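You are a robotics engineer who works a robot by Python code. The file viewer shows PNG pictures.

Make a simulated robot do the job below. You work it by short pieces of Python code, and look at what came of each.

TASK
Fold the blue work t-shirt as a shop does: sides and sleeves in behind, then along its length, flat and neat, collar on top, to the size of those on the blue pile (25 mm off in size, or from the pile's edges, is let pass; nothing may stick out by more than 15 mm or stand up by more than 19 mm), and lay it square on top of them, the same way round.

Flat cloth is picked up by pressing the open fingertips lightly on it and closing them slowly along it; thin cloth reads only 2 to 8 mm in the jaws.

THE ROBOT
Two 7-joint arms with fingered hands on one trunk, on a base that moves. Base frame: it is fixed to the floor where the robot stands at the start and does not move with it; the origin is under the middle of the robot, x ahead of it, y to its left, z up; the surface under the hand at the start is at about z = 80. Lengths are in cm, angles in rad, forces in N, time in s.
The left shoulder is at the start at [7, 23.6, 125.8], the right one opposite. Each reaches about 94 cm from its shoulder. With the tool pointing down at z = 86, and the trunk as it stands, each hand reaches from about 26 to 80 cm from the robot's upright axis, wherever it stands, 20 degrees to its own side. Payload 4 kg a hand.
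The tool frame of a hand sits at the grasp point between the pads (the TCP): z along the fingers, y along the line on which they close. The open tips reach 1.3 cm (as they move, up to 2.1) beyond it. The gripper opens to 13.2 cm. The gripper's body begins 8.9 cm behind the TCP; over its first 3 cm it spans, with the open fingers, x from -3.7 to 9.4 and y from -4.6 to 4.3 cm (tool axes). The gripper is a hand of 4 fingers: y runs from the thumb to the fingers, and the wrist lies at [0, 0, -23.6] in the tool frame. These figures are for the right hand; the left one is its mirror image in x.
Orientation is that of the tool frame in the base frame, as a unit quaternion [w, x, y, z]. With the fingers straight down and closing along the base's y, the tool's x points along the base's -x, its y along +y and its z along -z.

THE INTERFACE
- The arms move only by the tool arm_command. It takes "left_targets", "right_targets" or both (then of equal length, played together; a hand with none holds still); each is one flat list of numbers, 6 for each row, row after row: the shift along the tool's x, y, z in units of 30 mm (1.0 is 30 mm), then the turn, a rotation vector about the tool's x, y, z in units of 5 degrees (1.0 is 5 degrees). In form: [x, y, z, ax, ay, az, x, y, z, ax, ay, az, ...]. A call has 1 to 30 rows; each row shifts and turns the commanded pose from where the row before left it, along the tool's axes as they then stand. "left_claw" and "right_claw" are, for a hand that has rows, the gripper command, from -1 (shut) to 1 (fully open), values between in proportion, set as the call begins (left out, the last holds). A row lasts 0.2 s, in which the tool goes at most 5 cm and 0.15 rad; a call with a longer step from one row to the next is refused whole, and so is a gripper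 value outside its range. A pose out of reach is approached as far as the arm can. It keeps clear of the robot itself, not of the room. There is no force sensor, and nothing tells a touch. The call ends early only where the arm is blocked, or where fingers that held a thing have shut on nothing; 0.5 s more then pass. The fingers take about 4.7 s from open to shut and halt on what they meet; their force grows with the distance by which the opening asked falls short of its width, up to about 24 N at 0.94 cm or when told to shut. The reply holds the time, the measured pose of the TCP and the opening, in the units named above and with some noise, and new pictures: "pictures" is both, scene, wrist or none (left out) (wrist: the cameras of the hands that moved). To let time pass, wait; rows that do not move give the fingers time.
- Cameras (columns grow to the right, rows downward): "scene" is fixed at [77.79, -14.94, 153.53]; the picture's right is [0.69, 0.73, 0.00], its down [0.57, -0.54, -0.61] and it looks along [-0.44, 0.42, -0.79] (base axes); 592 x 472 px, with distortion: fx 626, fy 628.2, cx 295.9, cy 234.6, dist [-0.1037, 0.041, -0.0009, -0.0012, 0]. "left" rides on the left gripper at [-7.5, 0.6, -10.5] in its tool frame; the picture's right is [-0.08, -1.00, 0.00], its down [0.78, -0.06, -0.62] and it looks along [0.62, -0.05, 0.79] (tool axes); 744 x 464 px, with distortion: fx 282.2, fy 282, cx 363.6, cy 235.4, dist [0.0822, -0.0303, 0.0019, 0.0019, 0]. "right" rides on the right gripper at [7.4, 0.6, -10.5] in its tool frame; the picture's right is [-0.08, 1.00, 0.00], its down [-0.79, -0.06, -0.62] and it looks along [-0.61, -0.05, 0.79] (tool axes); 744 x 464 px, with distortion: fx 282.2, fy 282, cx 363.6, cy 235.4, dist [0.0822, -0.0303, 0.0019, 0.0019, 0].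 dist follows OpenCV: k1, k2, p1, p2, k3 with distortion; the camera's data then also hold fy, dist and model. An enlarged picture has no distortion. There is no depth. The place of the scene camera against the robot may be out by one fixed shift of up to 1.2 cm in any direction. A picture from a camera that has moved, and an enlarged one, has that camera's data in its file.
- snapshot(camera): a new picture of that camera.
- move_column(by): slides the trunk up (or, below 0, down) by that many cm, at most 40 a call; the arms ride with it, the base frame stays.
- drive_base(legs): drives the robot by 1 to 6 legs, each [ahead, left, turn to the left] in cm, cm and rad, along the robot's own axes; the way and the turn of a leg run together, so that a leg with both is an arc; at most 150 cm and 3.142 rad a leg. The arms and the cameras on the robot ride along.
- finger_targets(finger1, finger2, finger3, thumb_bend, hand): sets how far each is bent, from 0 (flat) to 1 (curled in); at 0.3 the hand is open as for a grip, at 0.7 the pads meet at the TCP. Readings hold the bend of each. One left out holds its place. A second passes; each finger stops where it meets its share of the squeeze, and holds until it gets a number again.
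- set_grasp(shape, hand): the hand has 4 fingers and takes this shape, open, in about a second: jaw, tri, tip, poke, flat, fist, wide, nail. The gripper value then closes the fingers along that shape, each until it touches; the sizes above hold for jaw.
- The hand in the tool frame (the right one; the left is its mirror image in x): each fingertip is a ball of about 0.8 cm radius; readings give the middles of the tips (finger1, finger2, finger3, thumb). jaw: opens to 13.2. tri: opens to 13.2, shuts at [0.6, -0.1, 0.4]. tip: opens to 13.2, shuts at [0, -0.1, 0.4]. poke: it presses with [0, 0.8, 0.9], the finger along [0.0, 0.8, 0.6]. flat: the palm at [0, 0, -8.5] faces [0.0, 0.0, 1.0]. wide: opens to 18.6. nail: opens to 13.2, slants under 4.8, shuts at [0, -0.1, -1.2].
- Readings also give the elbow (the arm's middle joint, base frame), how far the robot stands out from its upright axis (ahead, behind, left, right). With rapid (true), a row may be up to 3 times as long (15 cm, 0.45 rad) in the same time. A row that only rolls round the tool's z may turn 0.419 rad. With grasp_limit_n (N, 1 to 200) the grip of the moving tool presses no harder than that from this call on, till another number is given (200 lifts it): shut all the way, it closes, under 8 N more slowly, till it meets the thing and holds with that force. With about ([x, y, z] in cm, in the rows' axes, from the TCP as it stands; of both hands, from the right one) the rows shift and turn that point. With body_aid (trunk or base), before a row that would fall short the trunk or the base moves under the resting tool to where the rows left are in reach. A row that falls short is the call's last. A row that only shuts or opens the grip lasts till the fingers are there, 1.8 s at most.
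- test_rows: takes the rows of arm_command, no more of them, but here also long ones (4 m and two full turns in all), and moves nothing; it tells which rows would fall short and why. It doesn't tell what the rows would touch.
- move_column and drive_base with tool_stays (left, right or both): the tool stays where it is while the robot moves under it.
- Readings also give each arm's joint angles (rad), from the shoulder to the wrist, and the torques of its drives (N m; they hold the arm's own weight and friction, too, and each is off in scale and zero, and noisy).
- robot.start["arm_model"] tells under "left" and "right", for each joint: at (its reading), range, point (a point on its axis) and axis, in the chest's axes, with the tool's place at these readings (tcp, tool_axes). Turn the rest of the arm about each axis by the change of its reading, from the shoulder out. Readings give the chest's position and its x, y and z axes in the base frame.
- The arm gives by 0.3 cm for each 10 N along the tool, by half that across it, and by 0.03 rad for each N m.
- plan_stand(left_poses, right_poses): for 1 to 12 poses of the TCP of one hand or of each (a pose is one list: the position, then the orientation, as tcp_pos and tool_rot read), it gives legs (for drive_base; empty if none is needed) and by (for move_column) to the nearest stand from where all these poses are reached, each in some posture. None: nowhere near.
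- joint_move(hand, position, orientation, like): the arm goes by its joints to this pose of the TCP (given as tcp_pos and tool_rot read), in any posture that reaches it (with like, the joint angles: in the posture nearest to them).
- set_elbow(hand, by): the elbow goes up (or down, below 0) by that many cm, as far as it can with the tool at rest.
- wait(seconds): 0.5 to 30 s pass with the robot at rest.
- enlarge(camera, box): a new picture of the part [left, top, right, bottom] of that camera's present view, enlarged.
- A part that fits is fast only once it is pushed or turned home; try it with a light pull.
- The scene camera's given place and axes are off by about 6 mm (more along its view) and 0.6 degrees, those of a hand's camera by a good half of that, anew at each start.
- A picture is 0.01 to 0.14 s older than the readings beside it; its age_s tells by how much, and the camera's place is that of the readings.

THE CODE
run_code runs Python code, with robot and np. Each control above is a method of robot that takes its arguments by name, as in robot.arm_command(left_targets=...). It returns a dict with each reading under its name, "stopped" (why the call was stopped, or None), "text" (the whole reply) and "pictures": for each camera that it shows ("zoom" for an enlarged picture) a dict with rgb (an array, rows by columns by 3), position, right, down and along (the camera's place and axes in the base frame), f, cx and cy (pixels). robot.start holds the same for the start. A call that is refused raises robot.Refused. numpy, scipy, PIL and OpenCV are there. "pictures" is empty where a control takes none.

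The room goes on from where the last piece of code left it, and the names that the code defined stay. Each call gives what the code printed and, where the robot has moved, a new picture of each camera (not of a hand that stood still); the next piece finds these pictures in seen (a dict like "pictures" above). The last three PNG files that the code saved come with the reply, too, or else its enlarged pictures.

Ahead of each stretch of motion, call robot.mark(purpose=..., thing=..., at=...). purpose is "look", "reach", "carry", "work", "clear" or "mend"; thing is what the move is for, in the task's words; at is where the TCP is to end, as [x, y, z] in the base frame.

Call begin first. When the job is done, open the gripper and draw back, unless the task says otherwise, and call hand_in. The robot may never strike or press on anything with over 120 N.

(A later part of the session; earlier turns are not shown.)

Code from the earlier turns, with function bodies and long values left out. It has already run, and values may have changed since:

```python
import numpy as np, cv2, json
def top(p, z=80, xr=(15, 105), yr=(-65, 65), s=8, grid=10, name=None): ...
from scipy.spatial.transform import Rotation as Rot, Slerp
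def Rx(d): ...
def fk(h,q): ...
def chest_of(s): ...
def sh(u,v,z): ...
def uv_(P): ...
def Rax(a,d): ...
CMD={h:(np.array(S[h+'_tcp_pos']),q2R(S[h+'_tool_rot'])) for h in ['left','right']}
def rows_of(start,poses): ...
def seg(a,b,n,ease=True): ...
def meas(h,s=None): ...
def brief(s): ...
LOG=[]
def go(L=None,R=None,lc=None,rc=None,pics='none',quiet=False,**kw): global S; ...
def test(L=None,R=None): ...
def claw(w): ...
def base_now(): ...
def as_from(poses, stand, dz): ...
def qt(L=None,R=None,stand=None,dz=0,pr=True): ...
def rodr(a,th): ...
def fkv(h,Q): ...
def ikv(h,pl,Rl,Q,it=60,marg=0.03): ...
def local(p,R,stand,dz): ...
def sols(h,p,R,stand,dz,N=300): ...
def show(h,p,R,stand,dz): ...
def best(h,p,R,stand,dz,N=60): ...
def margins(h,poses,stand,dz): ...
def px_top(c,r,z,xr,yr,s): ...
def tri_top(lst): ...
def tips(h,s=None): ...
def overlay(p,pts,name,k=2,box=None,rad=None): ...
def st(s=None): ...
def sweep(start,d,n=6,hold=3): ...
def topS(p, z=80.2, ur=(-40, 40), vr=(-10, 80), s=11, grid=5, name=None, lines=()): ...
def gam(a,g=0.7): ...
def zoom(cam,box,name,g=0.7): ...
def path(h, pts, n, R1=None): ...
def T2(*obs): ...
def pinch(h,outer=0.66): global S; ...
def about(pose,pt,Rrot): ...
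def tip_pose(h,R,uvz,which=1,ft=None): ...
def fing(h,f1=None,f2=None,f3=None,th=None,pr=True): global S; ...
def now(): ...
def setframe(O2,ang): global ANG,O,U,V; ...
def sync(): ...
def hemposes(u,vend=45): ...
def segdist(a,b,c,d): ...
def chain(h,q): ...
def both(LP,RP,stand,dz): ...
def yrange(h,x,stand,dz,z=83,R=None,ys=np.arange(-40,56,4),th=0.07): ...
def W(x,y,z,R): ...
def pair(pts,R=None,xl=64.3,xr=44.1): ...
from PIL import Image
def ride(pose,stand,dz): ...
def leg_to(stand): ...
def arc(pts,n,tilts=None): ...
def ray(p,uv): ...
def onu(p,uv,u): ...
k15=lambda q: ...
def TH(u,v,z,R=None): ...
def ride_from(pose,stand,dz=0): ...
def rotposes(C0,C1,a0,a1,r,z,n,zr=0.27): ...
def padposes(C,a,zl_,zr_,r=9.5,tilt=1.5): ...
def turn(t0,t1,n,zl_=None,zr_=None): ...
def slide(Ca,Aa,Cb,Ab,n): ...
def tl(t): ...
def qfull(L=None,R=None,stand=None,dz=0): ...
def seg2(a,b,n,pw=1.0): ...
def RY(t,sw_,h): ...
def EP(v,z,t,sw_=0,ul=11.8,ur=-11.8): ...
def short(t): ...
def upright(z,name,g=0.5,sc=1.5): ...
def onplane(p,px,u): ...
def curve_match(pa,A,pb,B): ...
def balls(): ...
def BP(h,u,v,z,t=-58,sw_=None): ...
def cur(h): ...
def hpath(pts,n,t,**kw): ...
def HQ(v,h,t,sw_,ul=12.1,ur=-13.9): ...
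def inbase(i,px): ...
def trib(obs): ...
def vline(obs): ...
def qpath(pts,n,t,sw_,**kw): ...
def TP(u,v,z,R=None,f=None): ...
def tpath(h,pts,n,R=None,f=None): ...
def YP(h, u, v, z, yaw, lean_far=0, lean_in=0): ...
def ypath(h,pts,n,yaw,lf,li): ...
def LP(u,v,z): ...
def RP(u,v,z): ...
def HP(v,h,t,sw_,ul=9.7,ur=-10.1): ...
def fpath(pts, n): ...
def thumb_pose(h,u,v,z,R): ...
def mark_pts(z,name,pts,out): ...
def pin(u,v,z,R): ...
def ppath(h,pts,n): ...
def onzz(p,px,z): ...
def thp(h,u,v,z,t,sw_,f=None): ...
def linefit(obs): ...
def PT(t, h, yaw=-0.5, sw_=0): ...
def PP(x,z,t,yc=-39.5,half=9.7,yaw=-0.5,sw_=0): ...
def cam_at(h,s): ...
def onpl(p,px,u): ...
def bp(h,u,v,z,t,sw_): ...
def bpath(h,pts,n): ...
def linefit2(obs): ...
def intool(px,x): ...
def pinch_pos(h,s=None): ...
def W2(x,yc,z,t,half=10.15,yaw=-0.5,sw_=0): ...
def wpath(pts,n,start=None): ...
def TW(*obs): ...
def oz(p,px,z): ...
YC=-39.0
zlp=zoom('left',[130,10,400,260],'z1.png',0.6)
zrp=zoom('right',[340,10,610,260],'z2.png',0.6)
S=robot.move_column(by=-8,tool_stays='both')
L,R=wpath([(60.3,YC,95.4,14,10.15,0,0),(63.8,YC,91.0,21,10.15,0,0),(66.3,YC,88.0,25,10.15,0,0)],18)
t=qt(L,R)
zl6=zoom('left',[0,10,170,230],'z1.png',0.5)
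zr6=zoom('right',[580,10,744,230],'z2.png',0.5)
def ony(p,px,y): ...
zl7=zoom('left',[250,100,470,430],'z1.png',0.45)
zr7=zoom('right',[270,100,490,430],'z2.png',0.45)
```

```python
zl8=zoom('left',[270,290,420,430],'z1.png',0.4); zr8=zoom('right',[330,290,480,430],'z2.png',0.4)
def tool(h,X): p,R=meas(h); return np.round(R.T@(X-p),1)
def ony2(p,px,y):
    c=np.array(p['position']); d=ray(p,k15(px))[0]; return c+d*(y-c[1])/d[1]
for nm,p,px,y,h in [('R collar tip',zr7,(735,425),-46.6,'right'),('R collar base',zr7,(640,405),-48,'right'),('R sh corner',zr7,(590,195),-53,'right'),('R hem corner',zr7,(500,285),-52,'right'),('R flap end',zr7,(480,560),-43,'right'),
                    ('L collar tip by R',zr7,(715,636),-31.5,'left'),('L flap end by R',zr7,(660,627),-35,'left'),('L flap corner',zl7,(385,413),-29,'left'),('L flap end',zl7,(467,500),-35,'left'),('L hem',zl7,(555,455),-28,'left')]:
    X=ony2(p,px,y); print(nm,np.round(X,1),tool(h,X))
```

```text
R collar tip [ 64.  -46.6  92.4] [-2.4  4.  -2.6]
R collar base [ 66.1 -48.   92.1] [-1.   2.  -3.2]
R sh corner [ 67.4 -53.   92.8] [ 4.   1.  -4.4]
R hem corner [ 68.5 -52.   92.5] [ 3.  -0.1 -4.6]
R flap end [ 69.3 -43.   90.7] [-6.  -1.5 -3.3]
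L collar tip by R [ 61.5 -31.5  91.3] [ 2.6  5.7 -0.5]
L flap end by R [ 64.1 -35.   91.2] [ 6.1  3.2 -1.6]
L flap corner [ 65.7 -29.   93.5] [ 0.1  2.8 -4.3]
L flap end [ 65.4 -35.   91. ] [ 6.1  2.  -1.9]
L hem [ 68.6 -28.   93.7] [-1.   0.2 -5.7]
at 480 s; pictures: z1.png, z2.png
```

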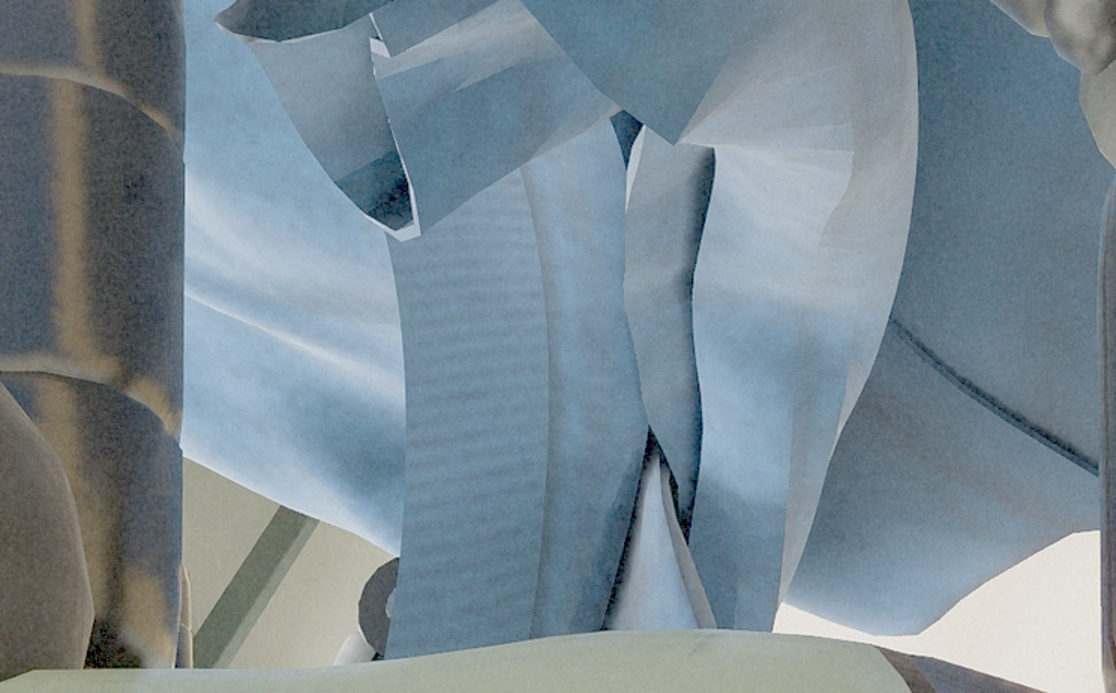

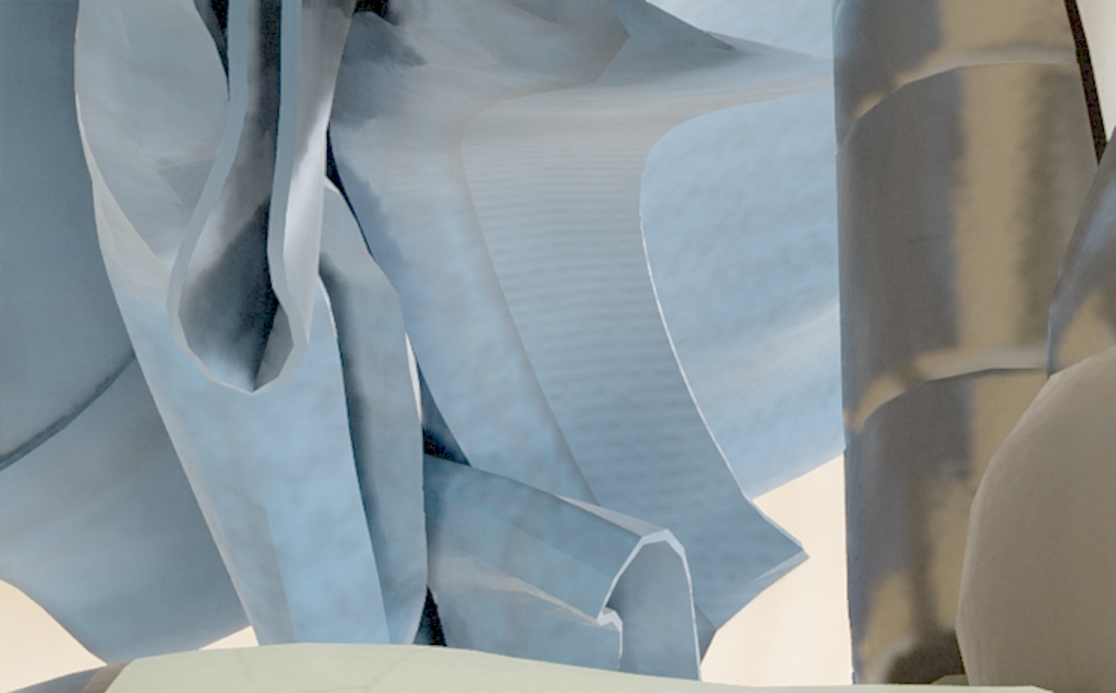

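```python
pl=robot.snapshot(camera='left')['pictures']['left']; pr_=robot.snapshot(camera='right')['pictures']['right']
from PIL import Image
Image.fromarray(np.vstack([pl['rgb'],pr_['rgb']])).resize((1116,1392)).save('a.png')
st()
```

```text
left cmd z 88.49 z 88.43 tips z [91.52 88.48 91.47 87.84] ft [ 7.89  0.25  1.43  0.61  7.89  0.3  -0.98  0.2 ] w 7.56 tq [29.08, -1.01, 5.67, -1.14, -0.25, 0.27, 0.06]
right cmd z 88.49 z 88.37 tips z [91.46 88.42 91.41 87.74] ft [ 7.97  0.3   1.37  0.58  7.87  0.3  -0.89  0.28] w 7.7 tq [22.01, -2.03, 6.14, -0.88, -0.3, 0.06, 0.02]
at 480 s; pictures: a.png
```

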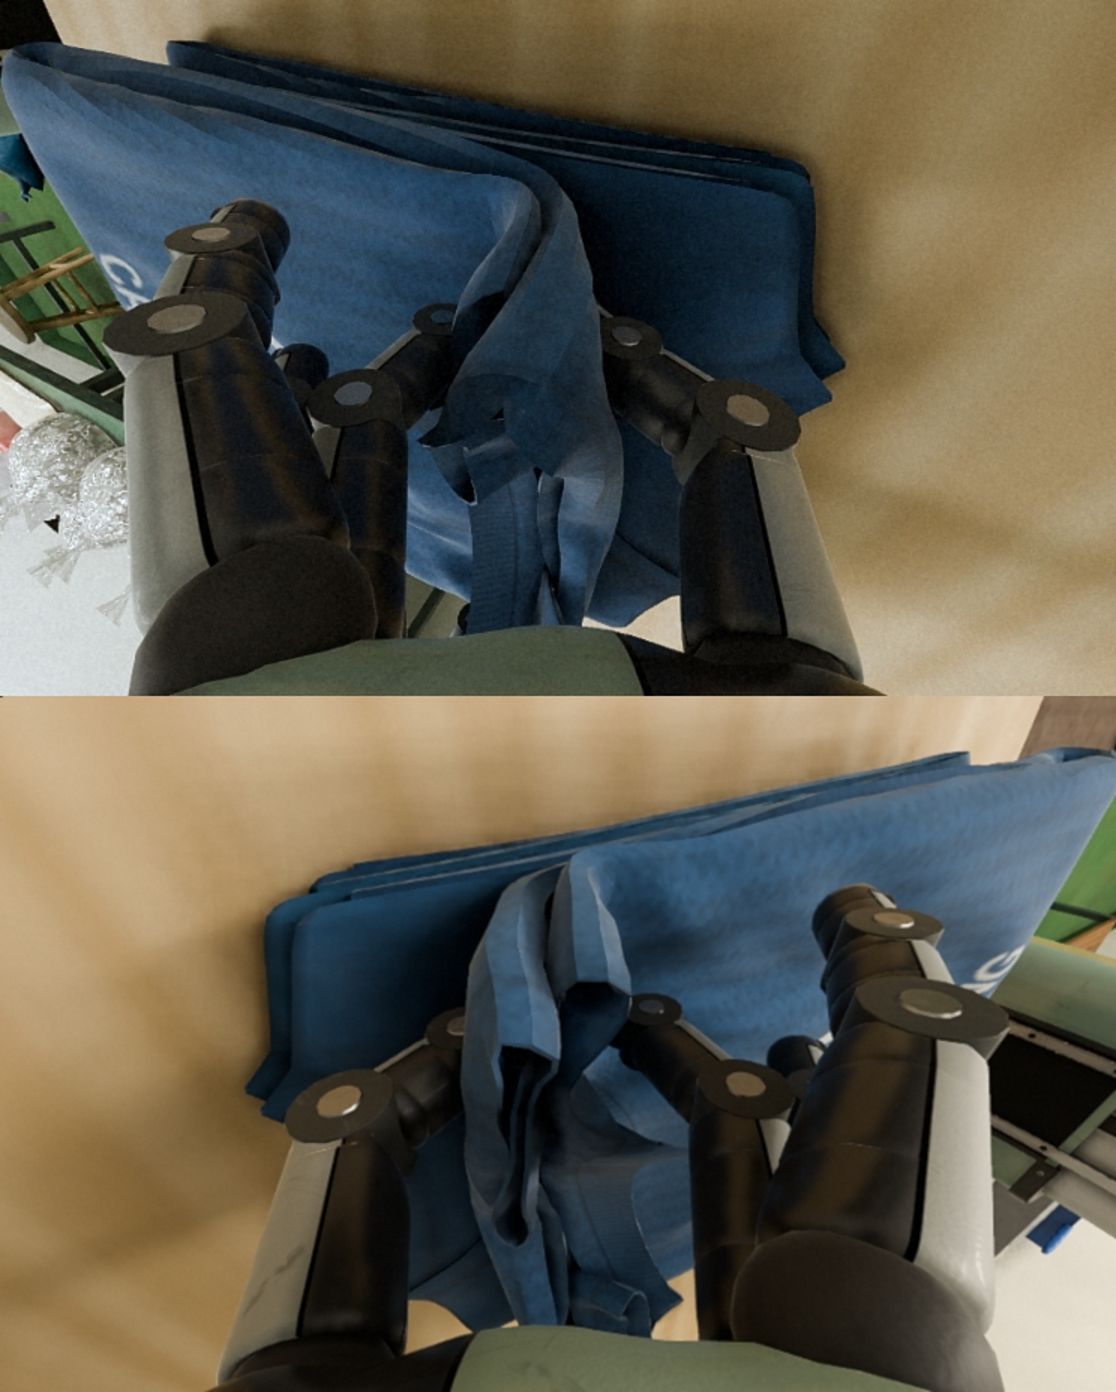

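```python
L,R=wpath([(67.5,YC,87.6,25,10.1,0),(68.5,YC,87.15,25,10.1,0)],7)
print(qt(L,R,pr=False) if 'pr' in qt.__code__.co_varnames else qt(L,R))
robot.mark(purpose='carry',thing='blue work t-shirt',at=[float(v) for v in R[-1][0]])
go(L,R)
st(); print(pinch_pos('left'),pinch_pos('right'))
pl=robot.snapshot(camera='left')['pictures']['left']; pr_=robot.snapshot(camera='right')['pictures']['right']
Image.fromarray(gam(np.vstack([pl['rgb'],pr_['rgb']]),0.75)).resize((1116,1392),Image.BICUBIC).save('a.png')
```

```text
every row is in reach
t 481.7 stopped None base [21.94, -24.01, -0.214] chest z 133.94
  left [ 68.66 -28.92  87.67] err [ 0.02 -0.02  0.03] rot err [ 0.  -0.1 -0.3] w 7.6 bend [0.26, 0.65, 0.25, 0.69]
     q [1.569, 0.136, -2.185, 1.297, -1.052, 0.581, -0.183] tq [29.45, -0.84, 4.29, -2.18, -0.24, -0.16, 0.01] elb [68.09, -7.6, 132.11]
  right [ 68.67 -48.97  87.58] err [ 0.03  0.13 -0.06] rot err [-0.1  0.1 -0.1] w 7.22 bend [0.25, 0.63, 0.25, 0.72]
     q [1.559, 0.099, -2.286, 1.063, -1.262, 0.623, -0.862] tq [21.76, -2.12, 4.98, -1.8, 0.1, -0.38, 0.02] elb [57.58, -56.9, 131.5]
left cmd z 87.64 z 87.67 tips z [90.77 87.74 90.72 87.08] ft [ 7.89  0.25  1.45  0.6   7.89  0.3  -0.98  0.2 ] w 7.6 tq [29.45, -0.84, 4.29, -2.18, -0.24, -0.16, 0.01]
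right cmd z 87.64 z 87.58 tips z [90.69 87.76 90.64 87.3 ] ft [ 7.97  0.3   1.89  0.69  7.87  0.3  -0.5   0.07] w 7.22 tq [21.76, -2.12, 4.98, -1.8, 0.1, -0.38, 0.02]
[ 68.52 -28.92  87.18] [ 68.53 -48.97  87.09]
at 482 s; pictures: scene, right, left, a.png
```

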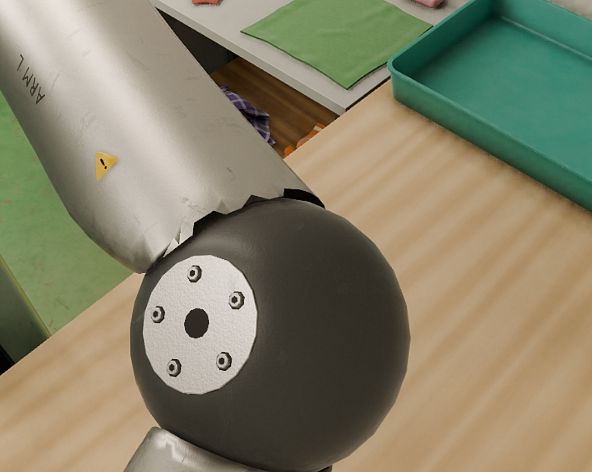

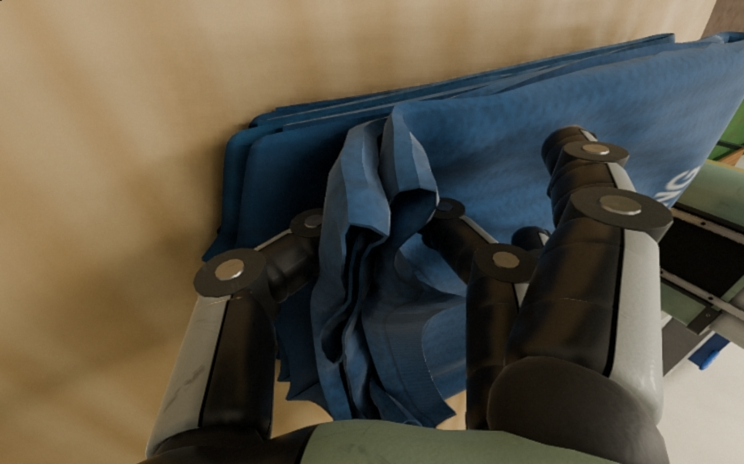

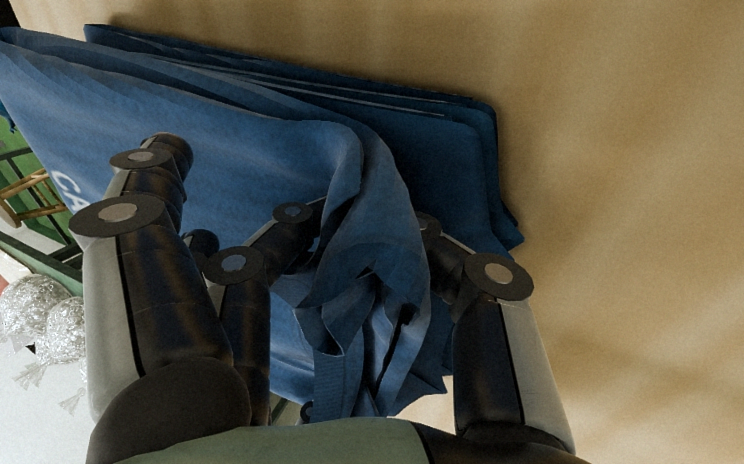

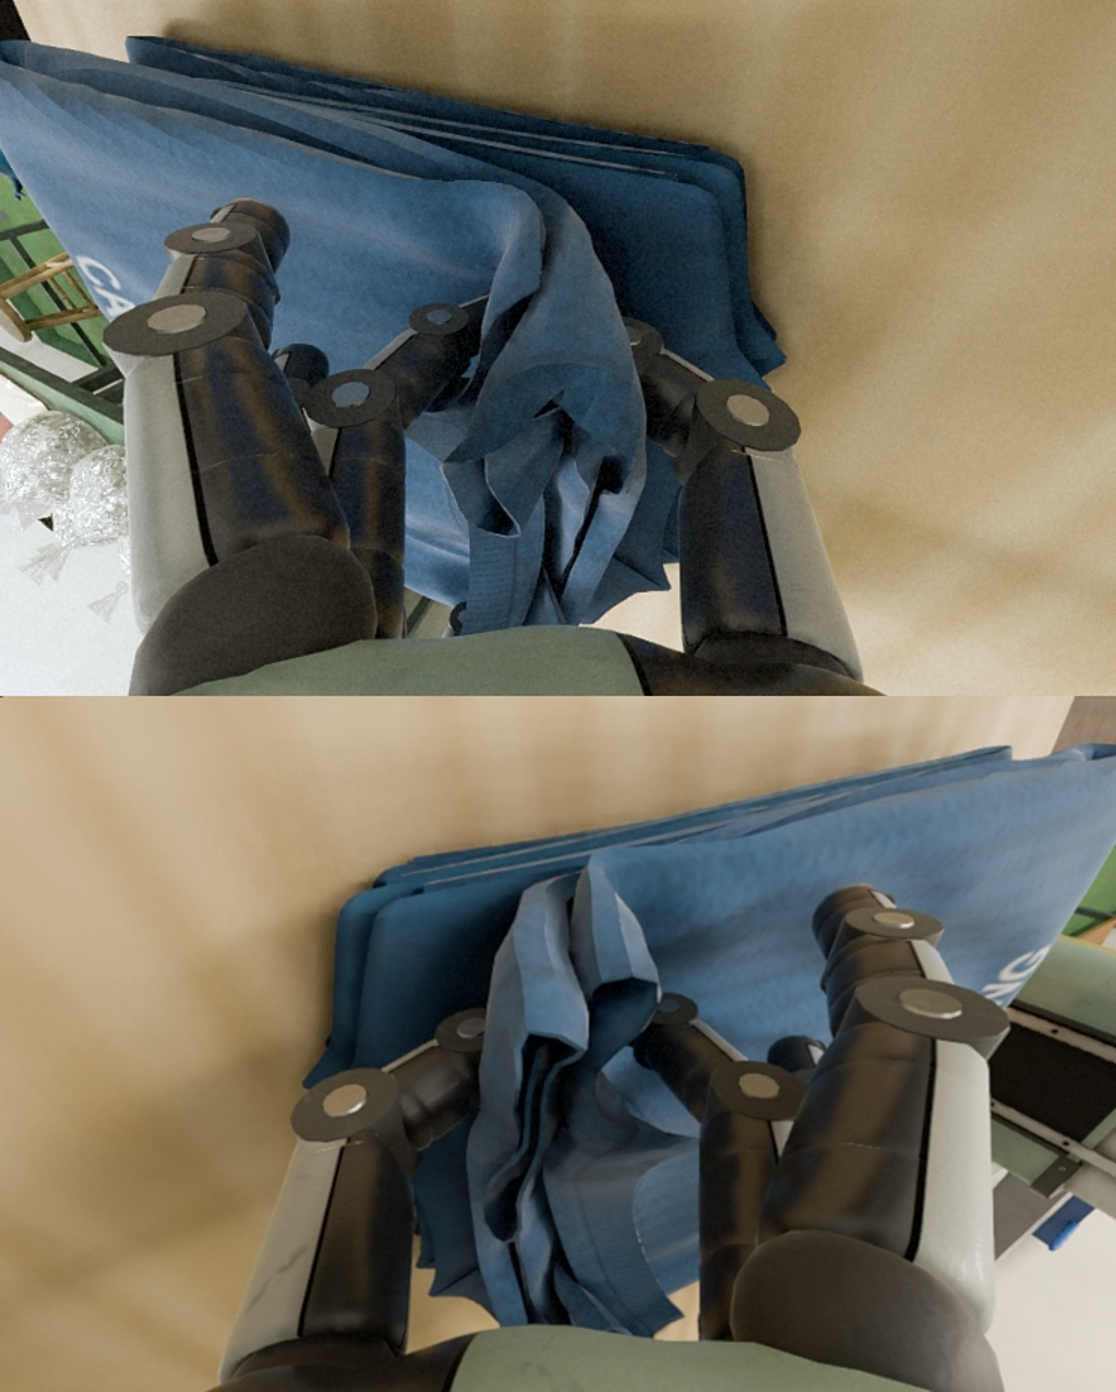

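```python
pl2=pl; pr2=pr_
for nm,p,pts,y in [('L',pl,[(128,37),(0,42),(0,62),(742,165),(718,200),(500,180)],-25.2),('R',pr_,[(1008,748-696),(1115,745-696),(1115,758-696),(345,905-696),(385,915-696),(595,853-696)],-52.7)]:
    for q in pts: print(nm,q,ony(p,q,y), oz(p,q,84.4), oz(p,q,86.5))
z1=zoom('left',[0,0,200,125],'b.png'); z2=zoom('right',[544,0,744,125],'c.png')
```

```text
L (128, 37) [30.68, -25.2, 75.41] [47.81, -23.71, 84.4] [51.81, -23.36, 86.5]
L (0, 42) [30.04, -25.2, 82.21] [36.17, -24.67, 84.4] [42.05, -24.17, 86.5]
L (0, 62) [39.35, -25.2, 85.88] [35.07, -25.67, 84.4] [41.13, -25.0, 86.5]
L (742, 165) [72.24, -25.2, 79.42] [72.32, -24.19, 84.4] [72.36, -23.76, 86.5]
L (718, 200) [72.03, -25.2, 84.13] [72.04, -25.13, 84.4] [72.12, -24.55, 86.5]
L (500, 180) [66.28, -25.2, 86.36] [65.16, -25.85, 84.4] [66.36, -25.15, 86.5]
R (1008, 52) [40.5, -52.7, 82.62] [44.42, -53.15, 84.4] [49.03, -53.68, 86.5]
R (1115, 49) [36.36, -52.7, 85.26] [33.77, -52.44, 84.4] [40.12, -53.08, 86.5]
R (1115, 62) [41.09, -52.7, 87.03] [32.97, -51.74, 84.4] [39.45, -52.51, 86.5]
R (345, 209) [72.88, -52.7, 84.19] [72.88, -52.76, 84.4] [72.84, -53.36, 86.5]
R (385, 219) [72.04, -52.7, 85.67] [71.98, -52.29, 84.4] [72.09, -52.97, 86.5]
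R (595, 157) [65.07, -52.7, 84.26] [65.14, -52.74, 84.4] [66.37, -53.34, 86.5]
at 482 s; pictures: b.png, c.png
```

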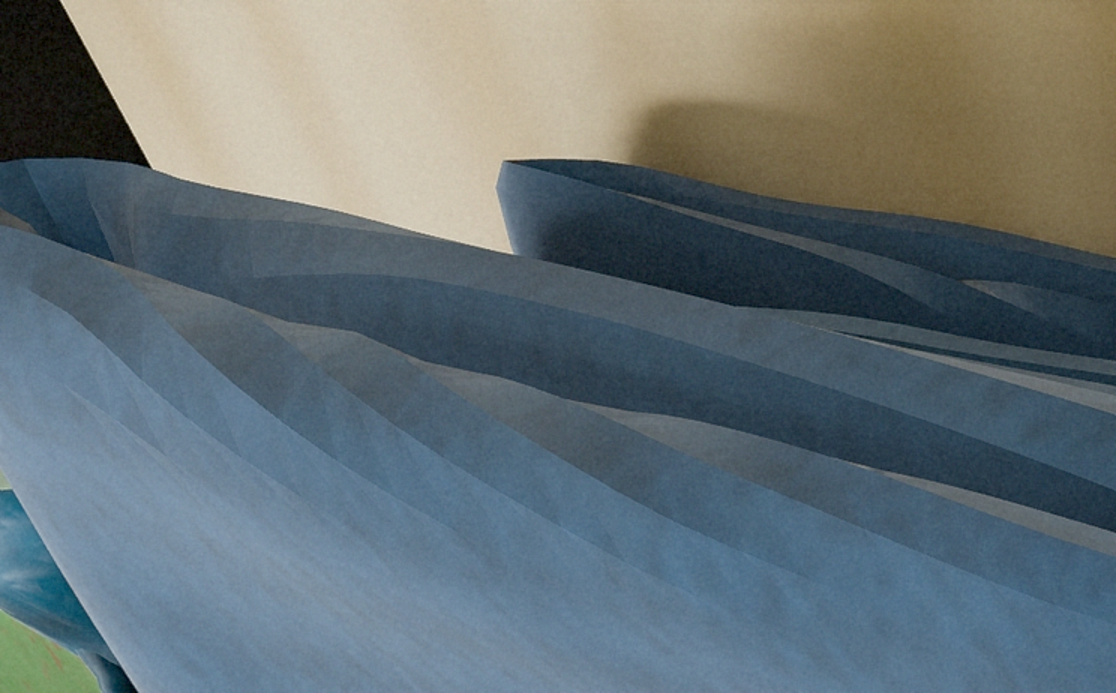

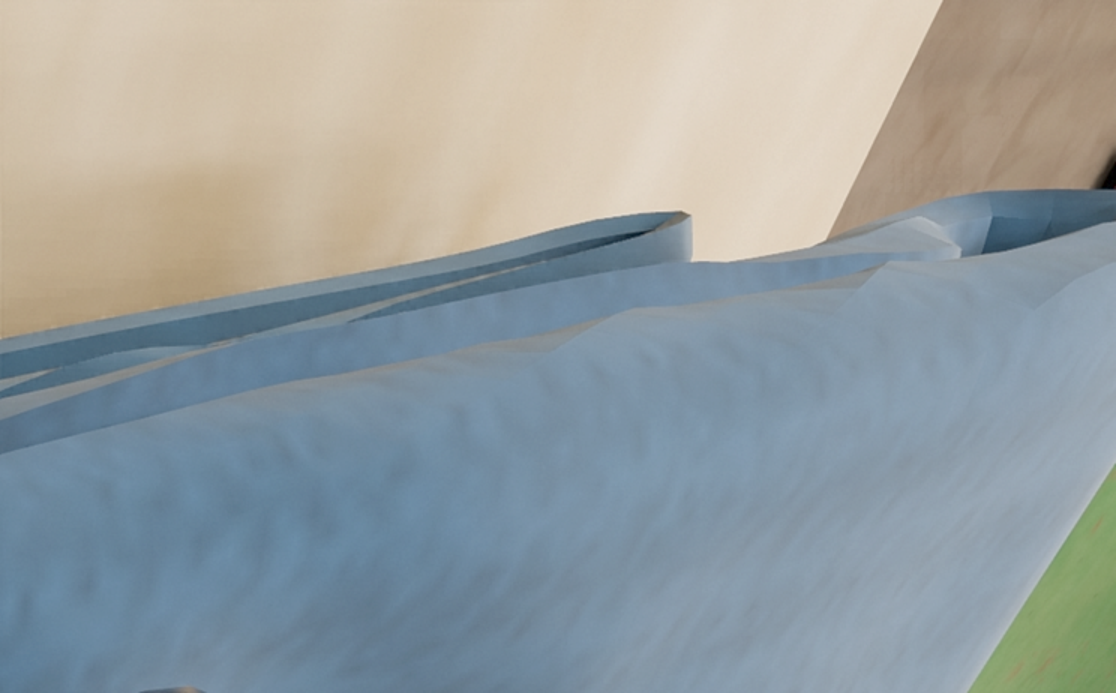

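```python
def TP(x,z,t,half=10.1,yc=YC):
    return [(np.array([x,yc+s*half,z]),PT(t,h,0,0)) for h,s in [('left',1),('right',-1)]]
print(CMD['left'][0],CMD['right'][0])
xs=[68.66,68.7,68.9,69.3,69.8,70.35,70.95,71.55,72.15,72.7,73.2,73.6]
zs=[87.7,87.8,87.9,88.0,88.1,88.15,88.2,88.2,88.2,88.15,88.1,88.1]
ts=[25,24.7,24,23,22,21,20,19.2,18.5,18,17.5,17]
P=[TP(*q) for q in zip(xs,zs,ts)]
P2=[TP(*q) for q in [(75,88.1,16.5),(77,88.2,15),(79,88.5,13),(81,89.5,10)]]
L=[p[0] for p in P]; R=[p[1] for p in P]
print(qt(L+[p[0] for p in P2],R+[p[1] for p in P2],pr=False))
```

```text
[ 68.64 -28.9   87.64] [ 68.64 -49.1   87.64]
every row is in reach
at 482 s; pictures: scene
```

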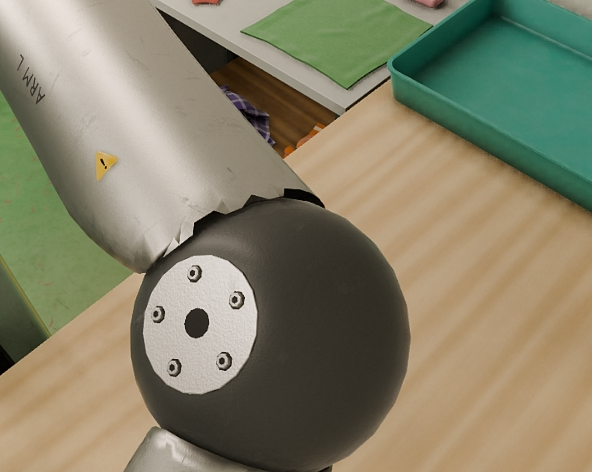

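```python
robot.mark(purpose='work',thing='blue work t-shirt: lay the collar end down',at=[float(v) for v in R[-1][0]])
go(L,R,lc=claw(6.5),rc=claw(6.5))
st()
def shots(name='a.png',g=0.75):
    global pl,pr_
    pl=robot.snapshot(camera='left')['pictures']['left']; pr_=robot.snapshot(camera='right')['pictures']['right']
    Image.fromarray(gam(np.vstack([pl['rgb'],pr_['rgb']]),g)).resize((1116,1392),Image.BICUBIC).save(name)
shots()
```

```text
t 485.7 stopped None base [21.94, -24.01, -0.214] chest z 133.87
  left [ 73.61 -29.    88.08] err [ 0.01 -0.1  -0.02] rot err [ 0.2  0.2 -0.3] w 6.5 bend [0.5, 0.5, 0.5, 0.5]
     q [1.618, 0.119, -2.225, 1.264, -1.014, 0.518, -0.183] tq [31.23, -1.1, 4.95, -1.63, -0.18, 0.23, 0.04] elb [68.1, -8.2, 133.6]
  right [ 73.66 -48.97  88.  ] err [ 0.06  0.13 -0.1 ] rot err [ 0.2 -0.  -0.3] w 6.53 bend [0.5, 0.5, 0.5, 0.5]
     q [1.578, 0.105, -2.258, 1.028, -1.192, 0.546, -0.848] tq [23.54, -2.17, 5.98, -1.0, -0.39, 0.04, 0.08] elb [57.7, -57.01, 132.21]
left cmd z 88.10 z 88.08 tips z [88.81 88.82 88.8  86.5 ] ft [ 4.04  0.49  4.04  0.47  4.03  0.48 -4.2   0.36] w 6.5 tq [31.23, -1.1, 4.95, -1.63, -0.18, 0.23, 0.04]
right cmd z 88.10 z 88.00 tips z [88.7  88.72 88.63 86.4 ] ft [ 4.13  0.52  4.12  0.51  3.97  0.56 -4.2   0.39] w 6.53 tq [23.54, -2.17, 5.98, -1.0, -0.39, 0.04, 0.08]
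at 486 s; pictures: scene, right, left, a.png
```

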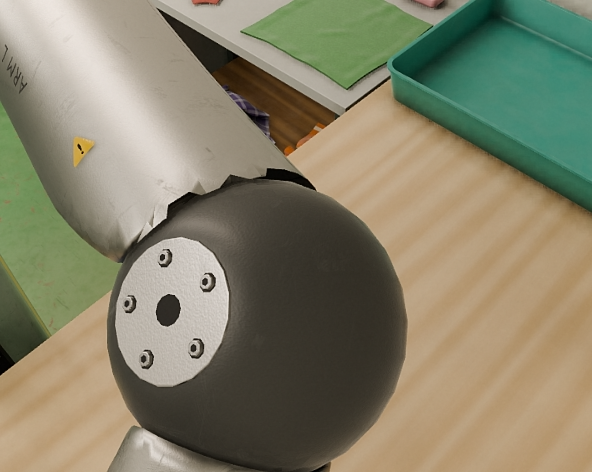

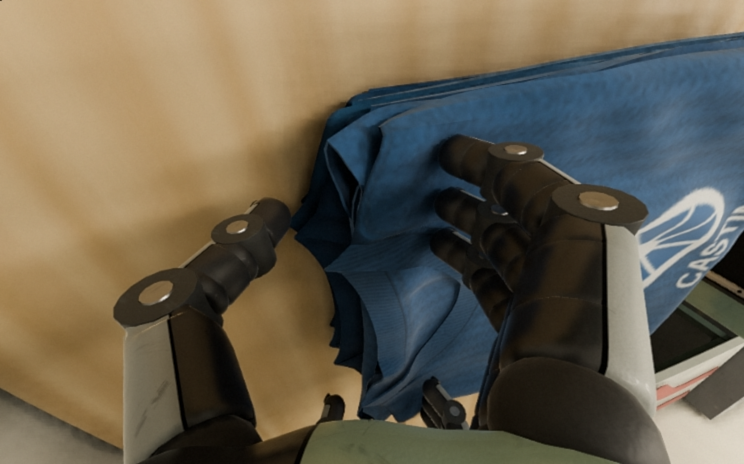

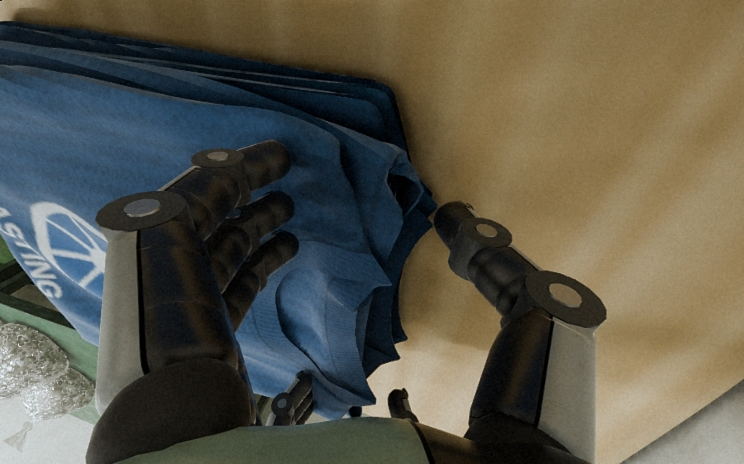

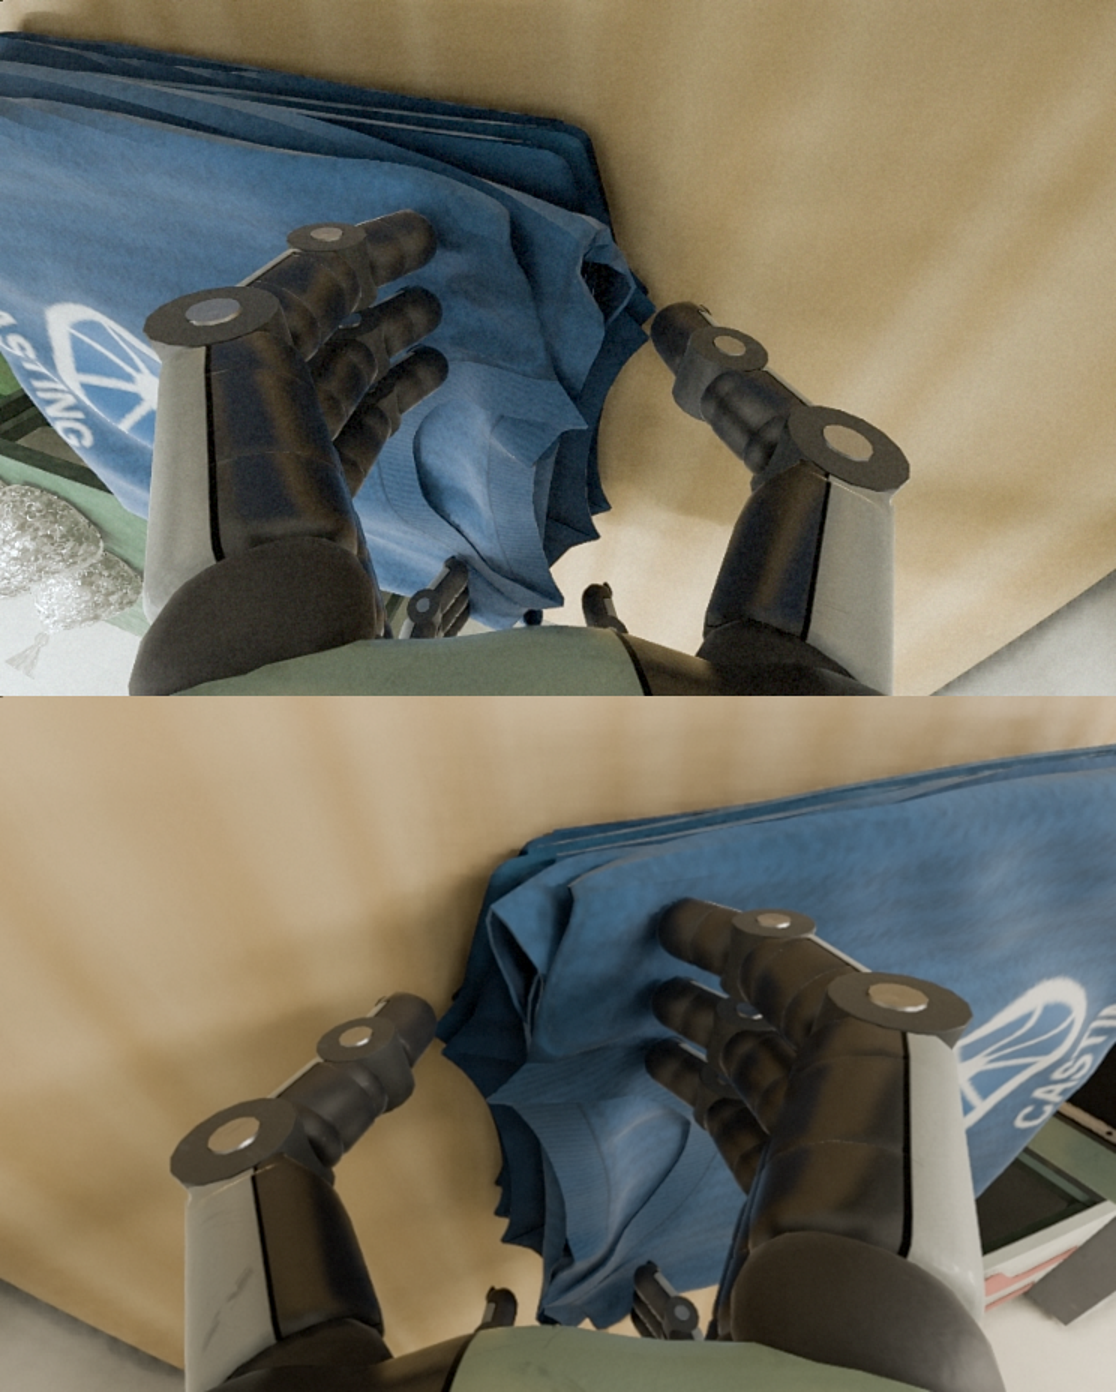

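```python
zl=zoom('left',[190,60,530,430],'b.png',0.65); zr=zoom('right',[220,60,560,430],'c.png',0.65)
print(zl['rgb'].shape)
```

```text
(462, 744, 3)
at 486 s; pictures: b.png, c.png
```

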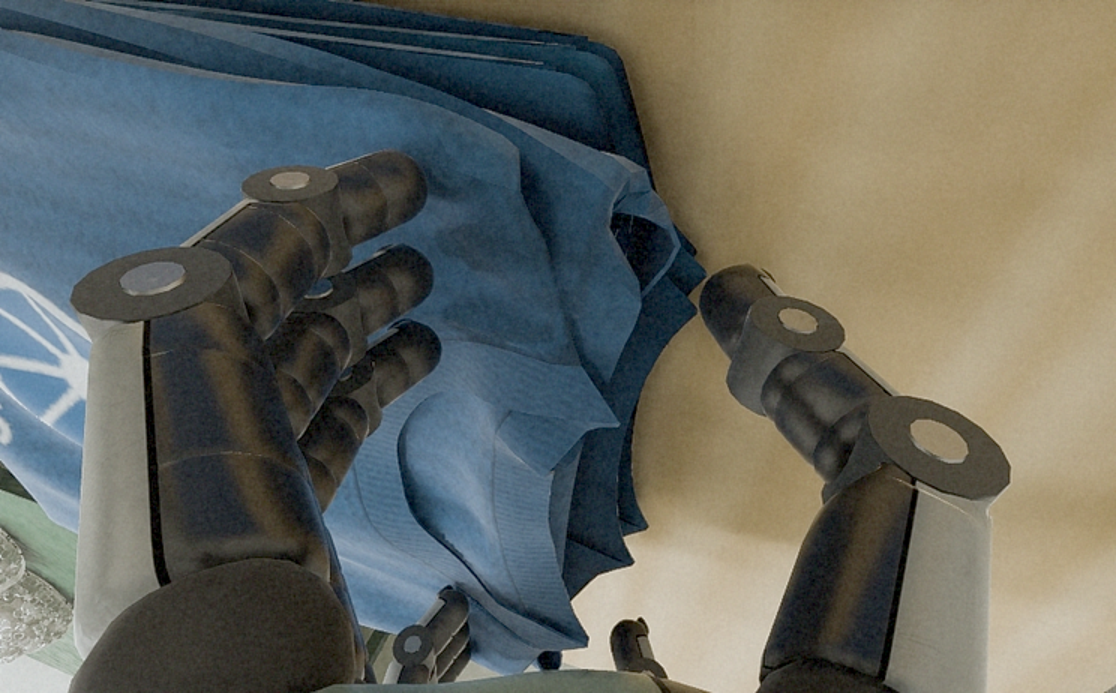

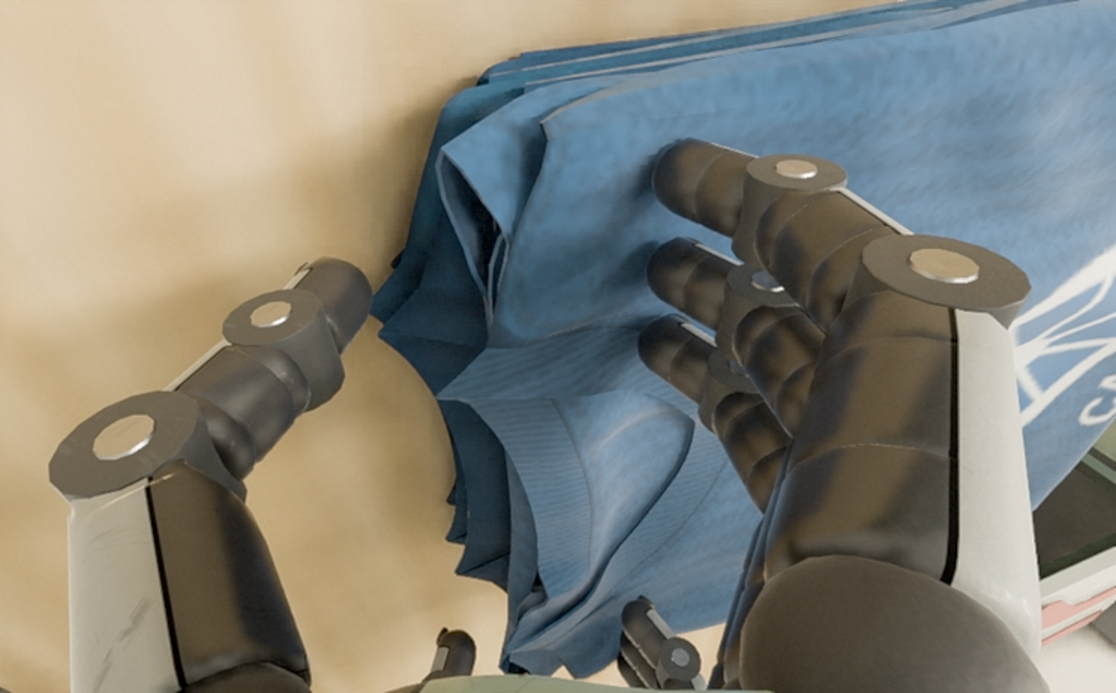

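```python
print('left collar tip',TW((zl,(618,425)),(zr,(503,668))))
print('right collar tip',TW((zl,(587,645)),(zr,(438,398))))
print('pile collar tip R top?',TW((zl,(634,563)),(zr,(379,336))), TW((zl,(648,528)),(zr,(370,313))))
print('pile collar tip L top?',TW((zl,(697,310)),(zr,(456,572))), TW((zl,(706,273)),(zr,(446,540))))
for nm,p,q,y in [('Lcorner',zl,(518,148),-25.4),('Lhem',zl,(645,170),-25.4),('Rcorner',zr,(541,123),-52.5),('Rhem',zr,(441,148),-52.5)]:
    print(nm,ony(p,q,y),[oz(p,q,z) for z in (86,87,88,89)])
zl2=zoom('left',[290,90,470,300],'b.png',0.6); zr2=zoom('right',[280,90,460,300],'c.png',0.65)
```

```text
left collar tip (array([ 75.57, -31.59,  88.85]), array([0.17, 0.17]))
right collar tip (array([ 75.81, -46.42,  87.7 ]), array([0.01, 0.01]))
pile collar tip R top? (array([ 77.01, -45.88,  83.69]), array([0.02, 0.02])) (array([ 77.25, -45.57,  81.82]), array([0.03, 0.03]))
pile collar tip L top? (array([ 76.7 , -31.04,  83.84]), array([0.01, 0.01])) (array([ 76.79, -30.83,  81.86]), array([0.05, 0.05]))
Lcorner [72.39, -25.4, 88.29] [[71.53, -26.26, 86.0], [71.91, -25.88, 87.0], [72.28, -25.51, 88.0], [72.66, -25.13, 89.0]]
Lhem [74.92, -25.4, 88.21] [[74.65, -26.22, 86.0], [74.77, -25.85, 87.0], [74.9, -25.48, 88.0], [75.02, -25.1, 89.0]]
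Rcorner [72.18, -52.5, 86.38] [[72.05, -52.37, 86.0], [72.39, -52.71, 87.0], [72.73, -53.05, 88.0], [73.06, -53.38, 89.0]]
Rhem [74.54, -52.5, 86.78] [[74.43, -52.23, 86.0], [74.57, -52.57, 87.0], [74.71, -52.92, 88.0], [74.85, -53.27, 89.0]]
at 486 s; pictures: b.png, c.png
```

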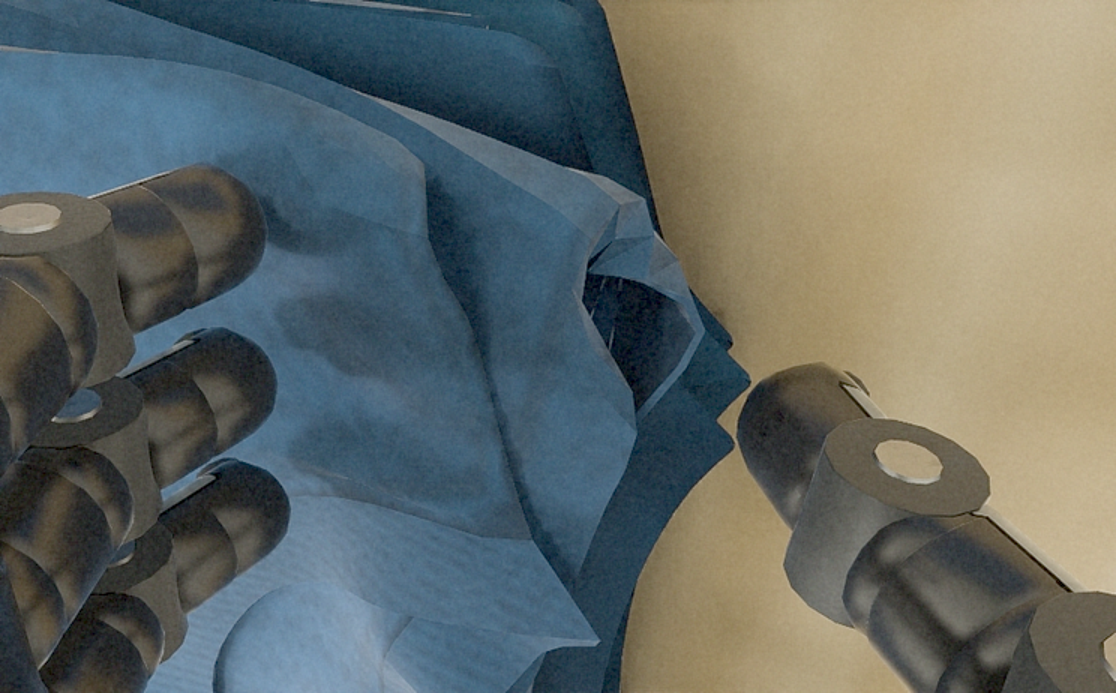

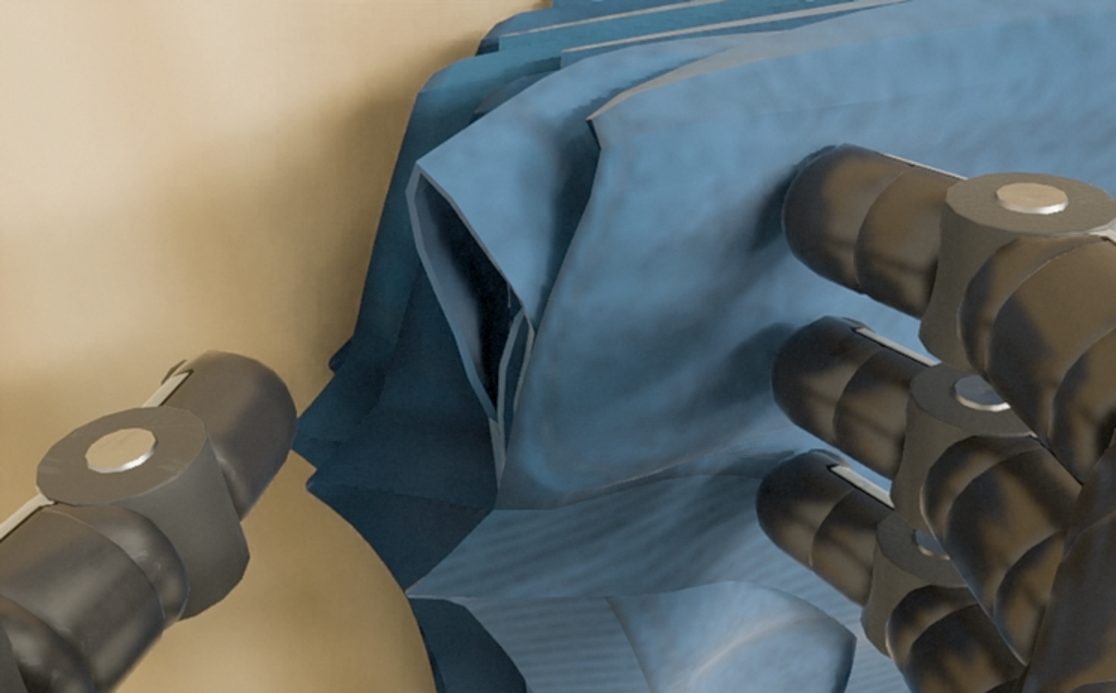

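```python
def tpath(pts,n,start=None):
    # pts: list of [(pL,RL),(pR,RR)] TCP poses
    from scipy.interpolate import CubicSpline
    out=[]
    for k,h in enumerate(['left','right']):
        p0,R0=CMD[h] if start is None else start[k]
        Q=np.array([p0]+[p[k][0] for p in pts]); W=np.array([np.zeros(3)]+[Rot.from_matrix(p[k][1]@R0.T).as_rotvec() for p in pts])
        d=np.r_[0,np.cumsum(np.linalg.norm(np.diff(Q,axis=0),axis=1)+8*np.linalg.norm(np.diff(W,axis=0),axis=1)+1e-6)]; d/=d[-1]
        cs=CubicSpline(d,np.c_[Q,W],bc_type='natural'); o=[]
        for i in range(1,n+1):
            t=i/n; t=0.5*t+0.5*(3*t*t-2*t**3); x=cs(t); o.append((x[:3],Rot.from_rotvec(x[3:]).as_matrix()@R0))
        out.append(o)
    return out
def tiles(cam,boxes):
    return [robot.enlarge(camera=cam,box=b)['pictures']['zoom'] for b in boxes]
V={}
V['0']=dict(left=[pl,zl,zl2],right=[pr_,zr,zr2])
L,R=tpath([TP(73.6,90.3,15.5),TP(72,93.5,12,10.6),TP(68,96,7,11.5)],8)
L2,R2=tpath([TP(57,99,0,13)],7,start=[L[-1],R[-1]])
print(qt(L+L2,R+R2,pr=False))
robot.mark(purpose='clear',thing='blue work t-shirt',at=[float(v) for v in R[-1][0]])
go(L,R,lc=claw(11),rc=claw(11))
shots()
Q4=[[0,0,372,232],[372,0,744,232],[0,232,372,464],[372,232,744,464],[186,116,558,348]]
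V['1']=dict(left=[pl]+tiles('left',Q4),right=[pr_]+tiles('right',Q4))
```

```text
every row is in reach
t 487.8 stopped None base [21.94, -24.01, -0.214] chest z 133.88
  left [ 68.02 -27.5   95.95] err [ 0.02  0.   -0.05] rot err [ 0.2 -0.2 -0. ] w 11.0 bend [0.37, 0.37, 0.37, 0.37]
     q [1.806, 0.293, -2.1, 1.81, -1.061, 0.229, 0.127] tq [27.93, -0.54, 6.31, -0.8, -0.15, 0.22, 0.08] elb [67.99, -2.2, 140.3]
  right [ 68.08 -50.39  95.89] err [ 0.08  0.11 -0.11] rot err [-0.  -0.4 -0.2] w 11.0 bend [0.37, 0.37, 0.37, 0.37]
     q [1.798, 0.454, -2.128, 1.703, -1.157, 0.239, -0.564] tq [19.73, -2.4, 8.29, -0.13, -0.23, 0.14, -0.01] elb [52.4, -67.81, 139.6]
at 488 s; pictures: scene, right, left, a.png
```

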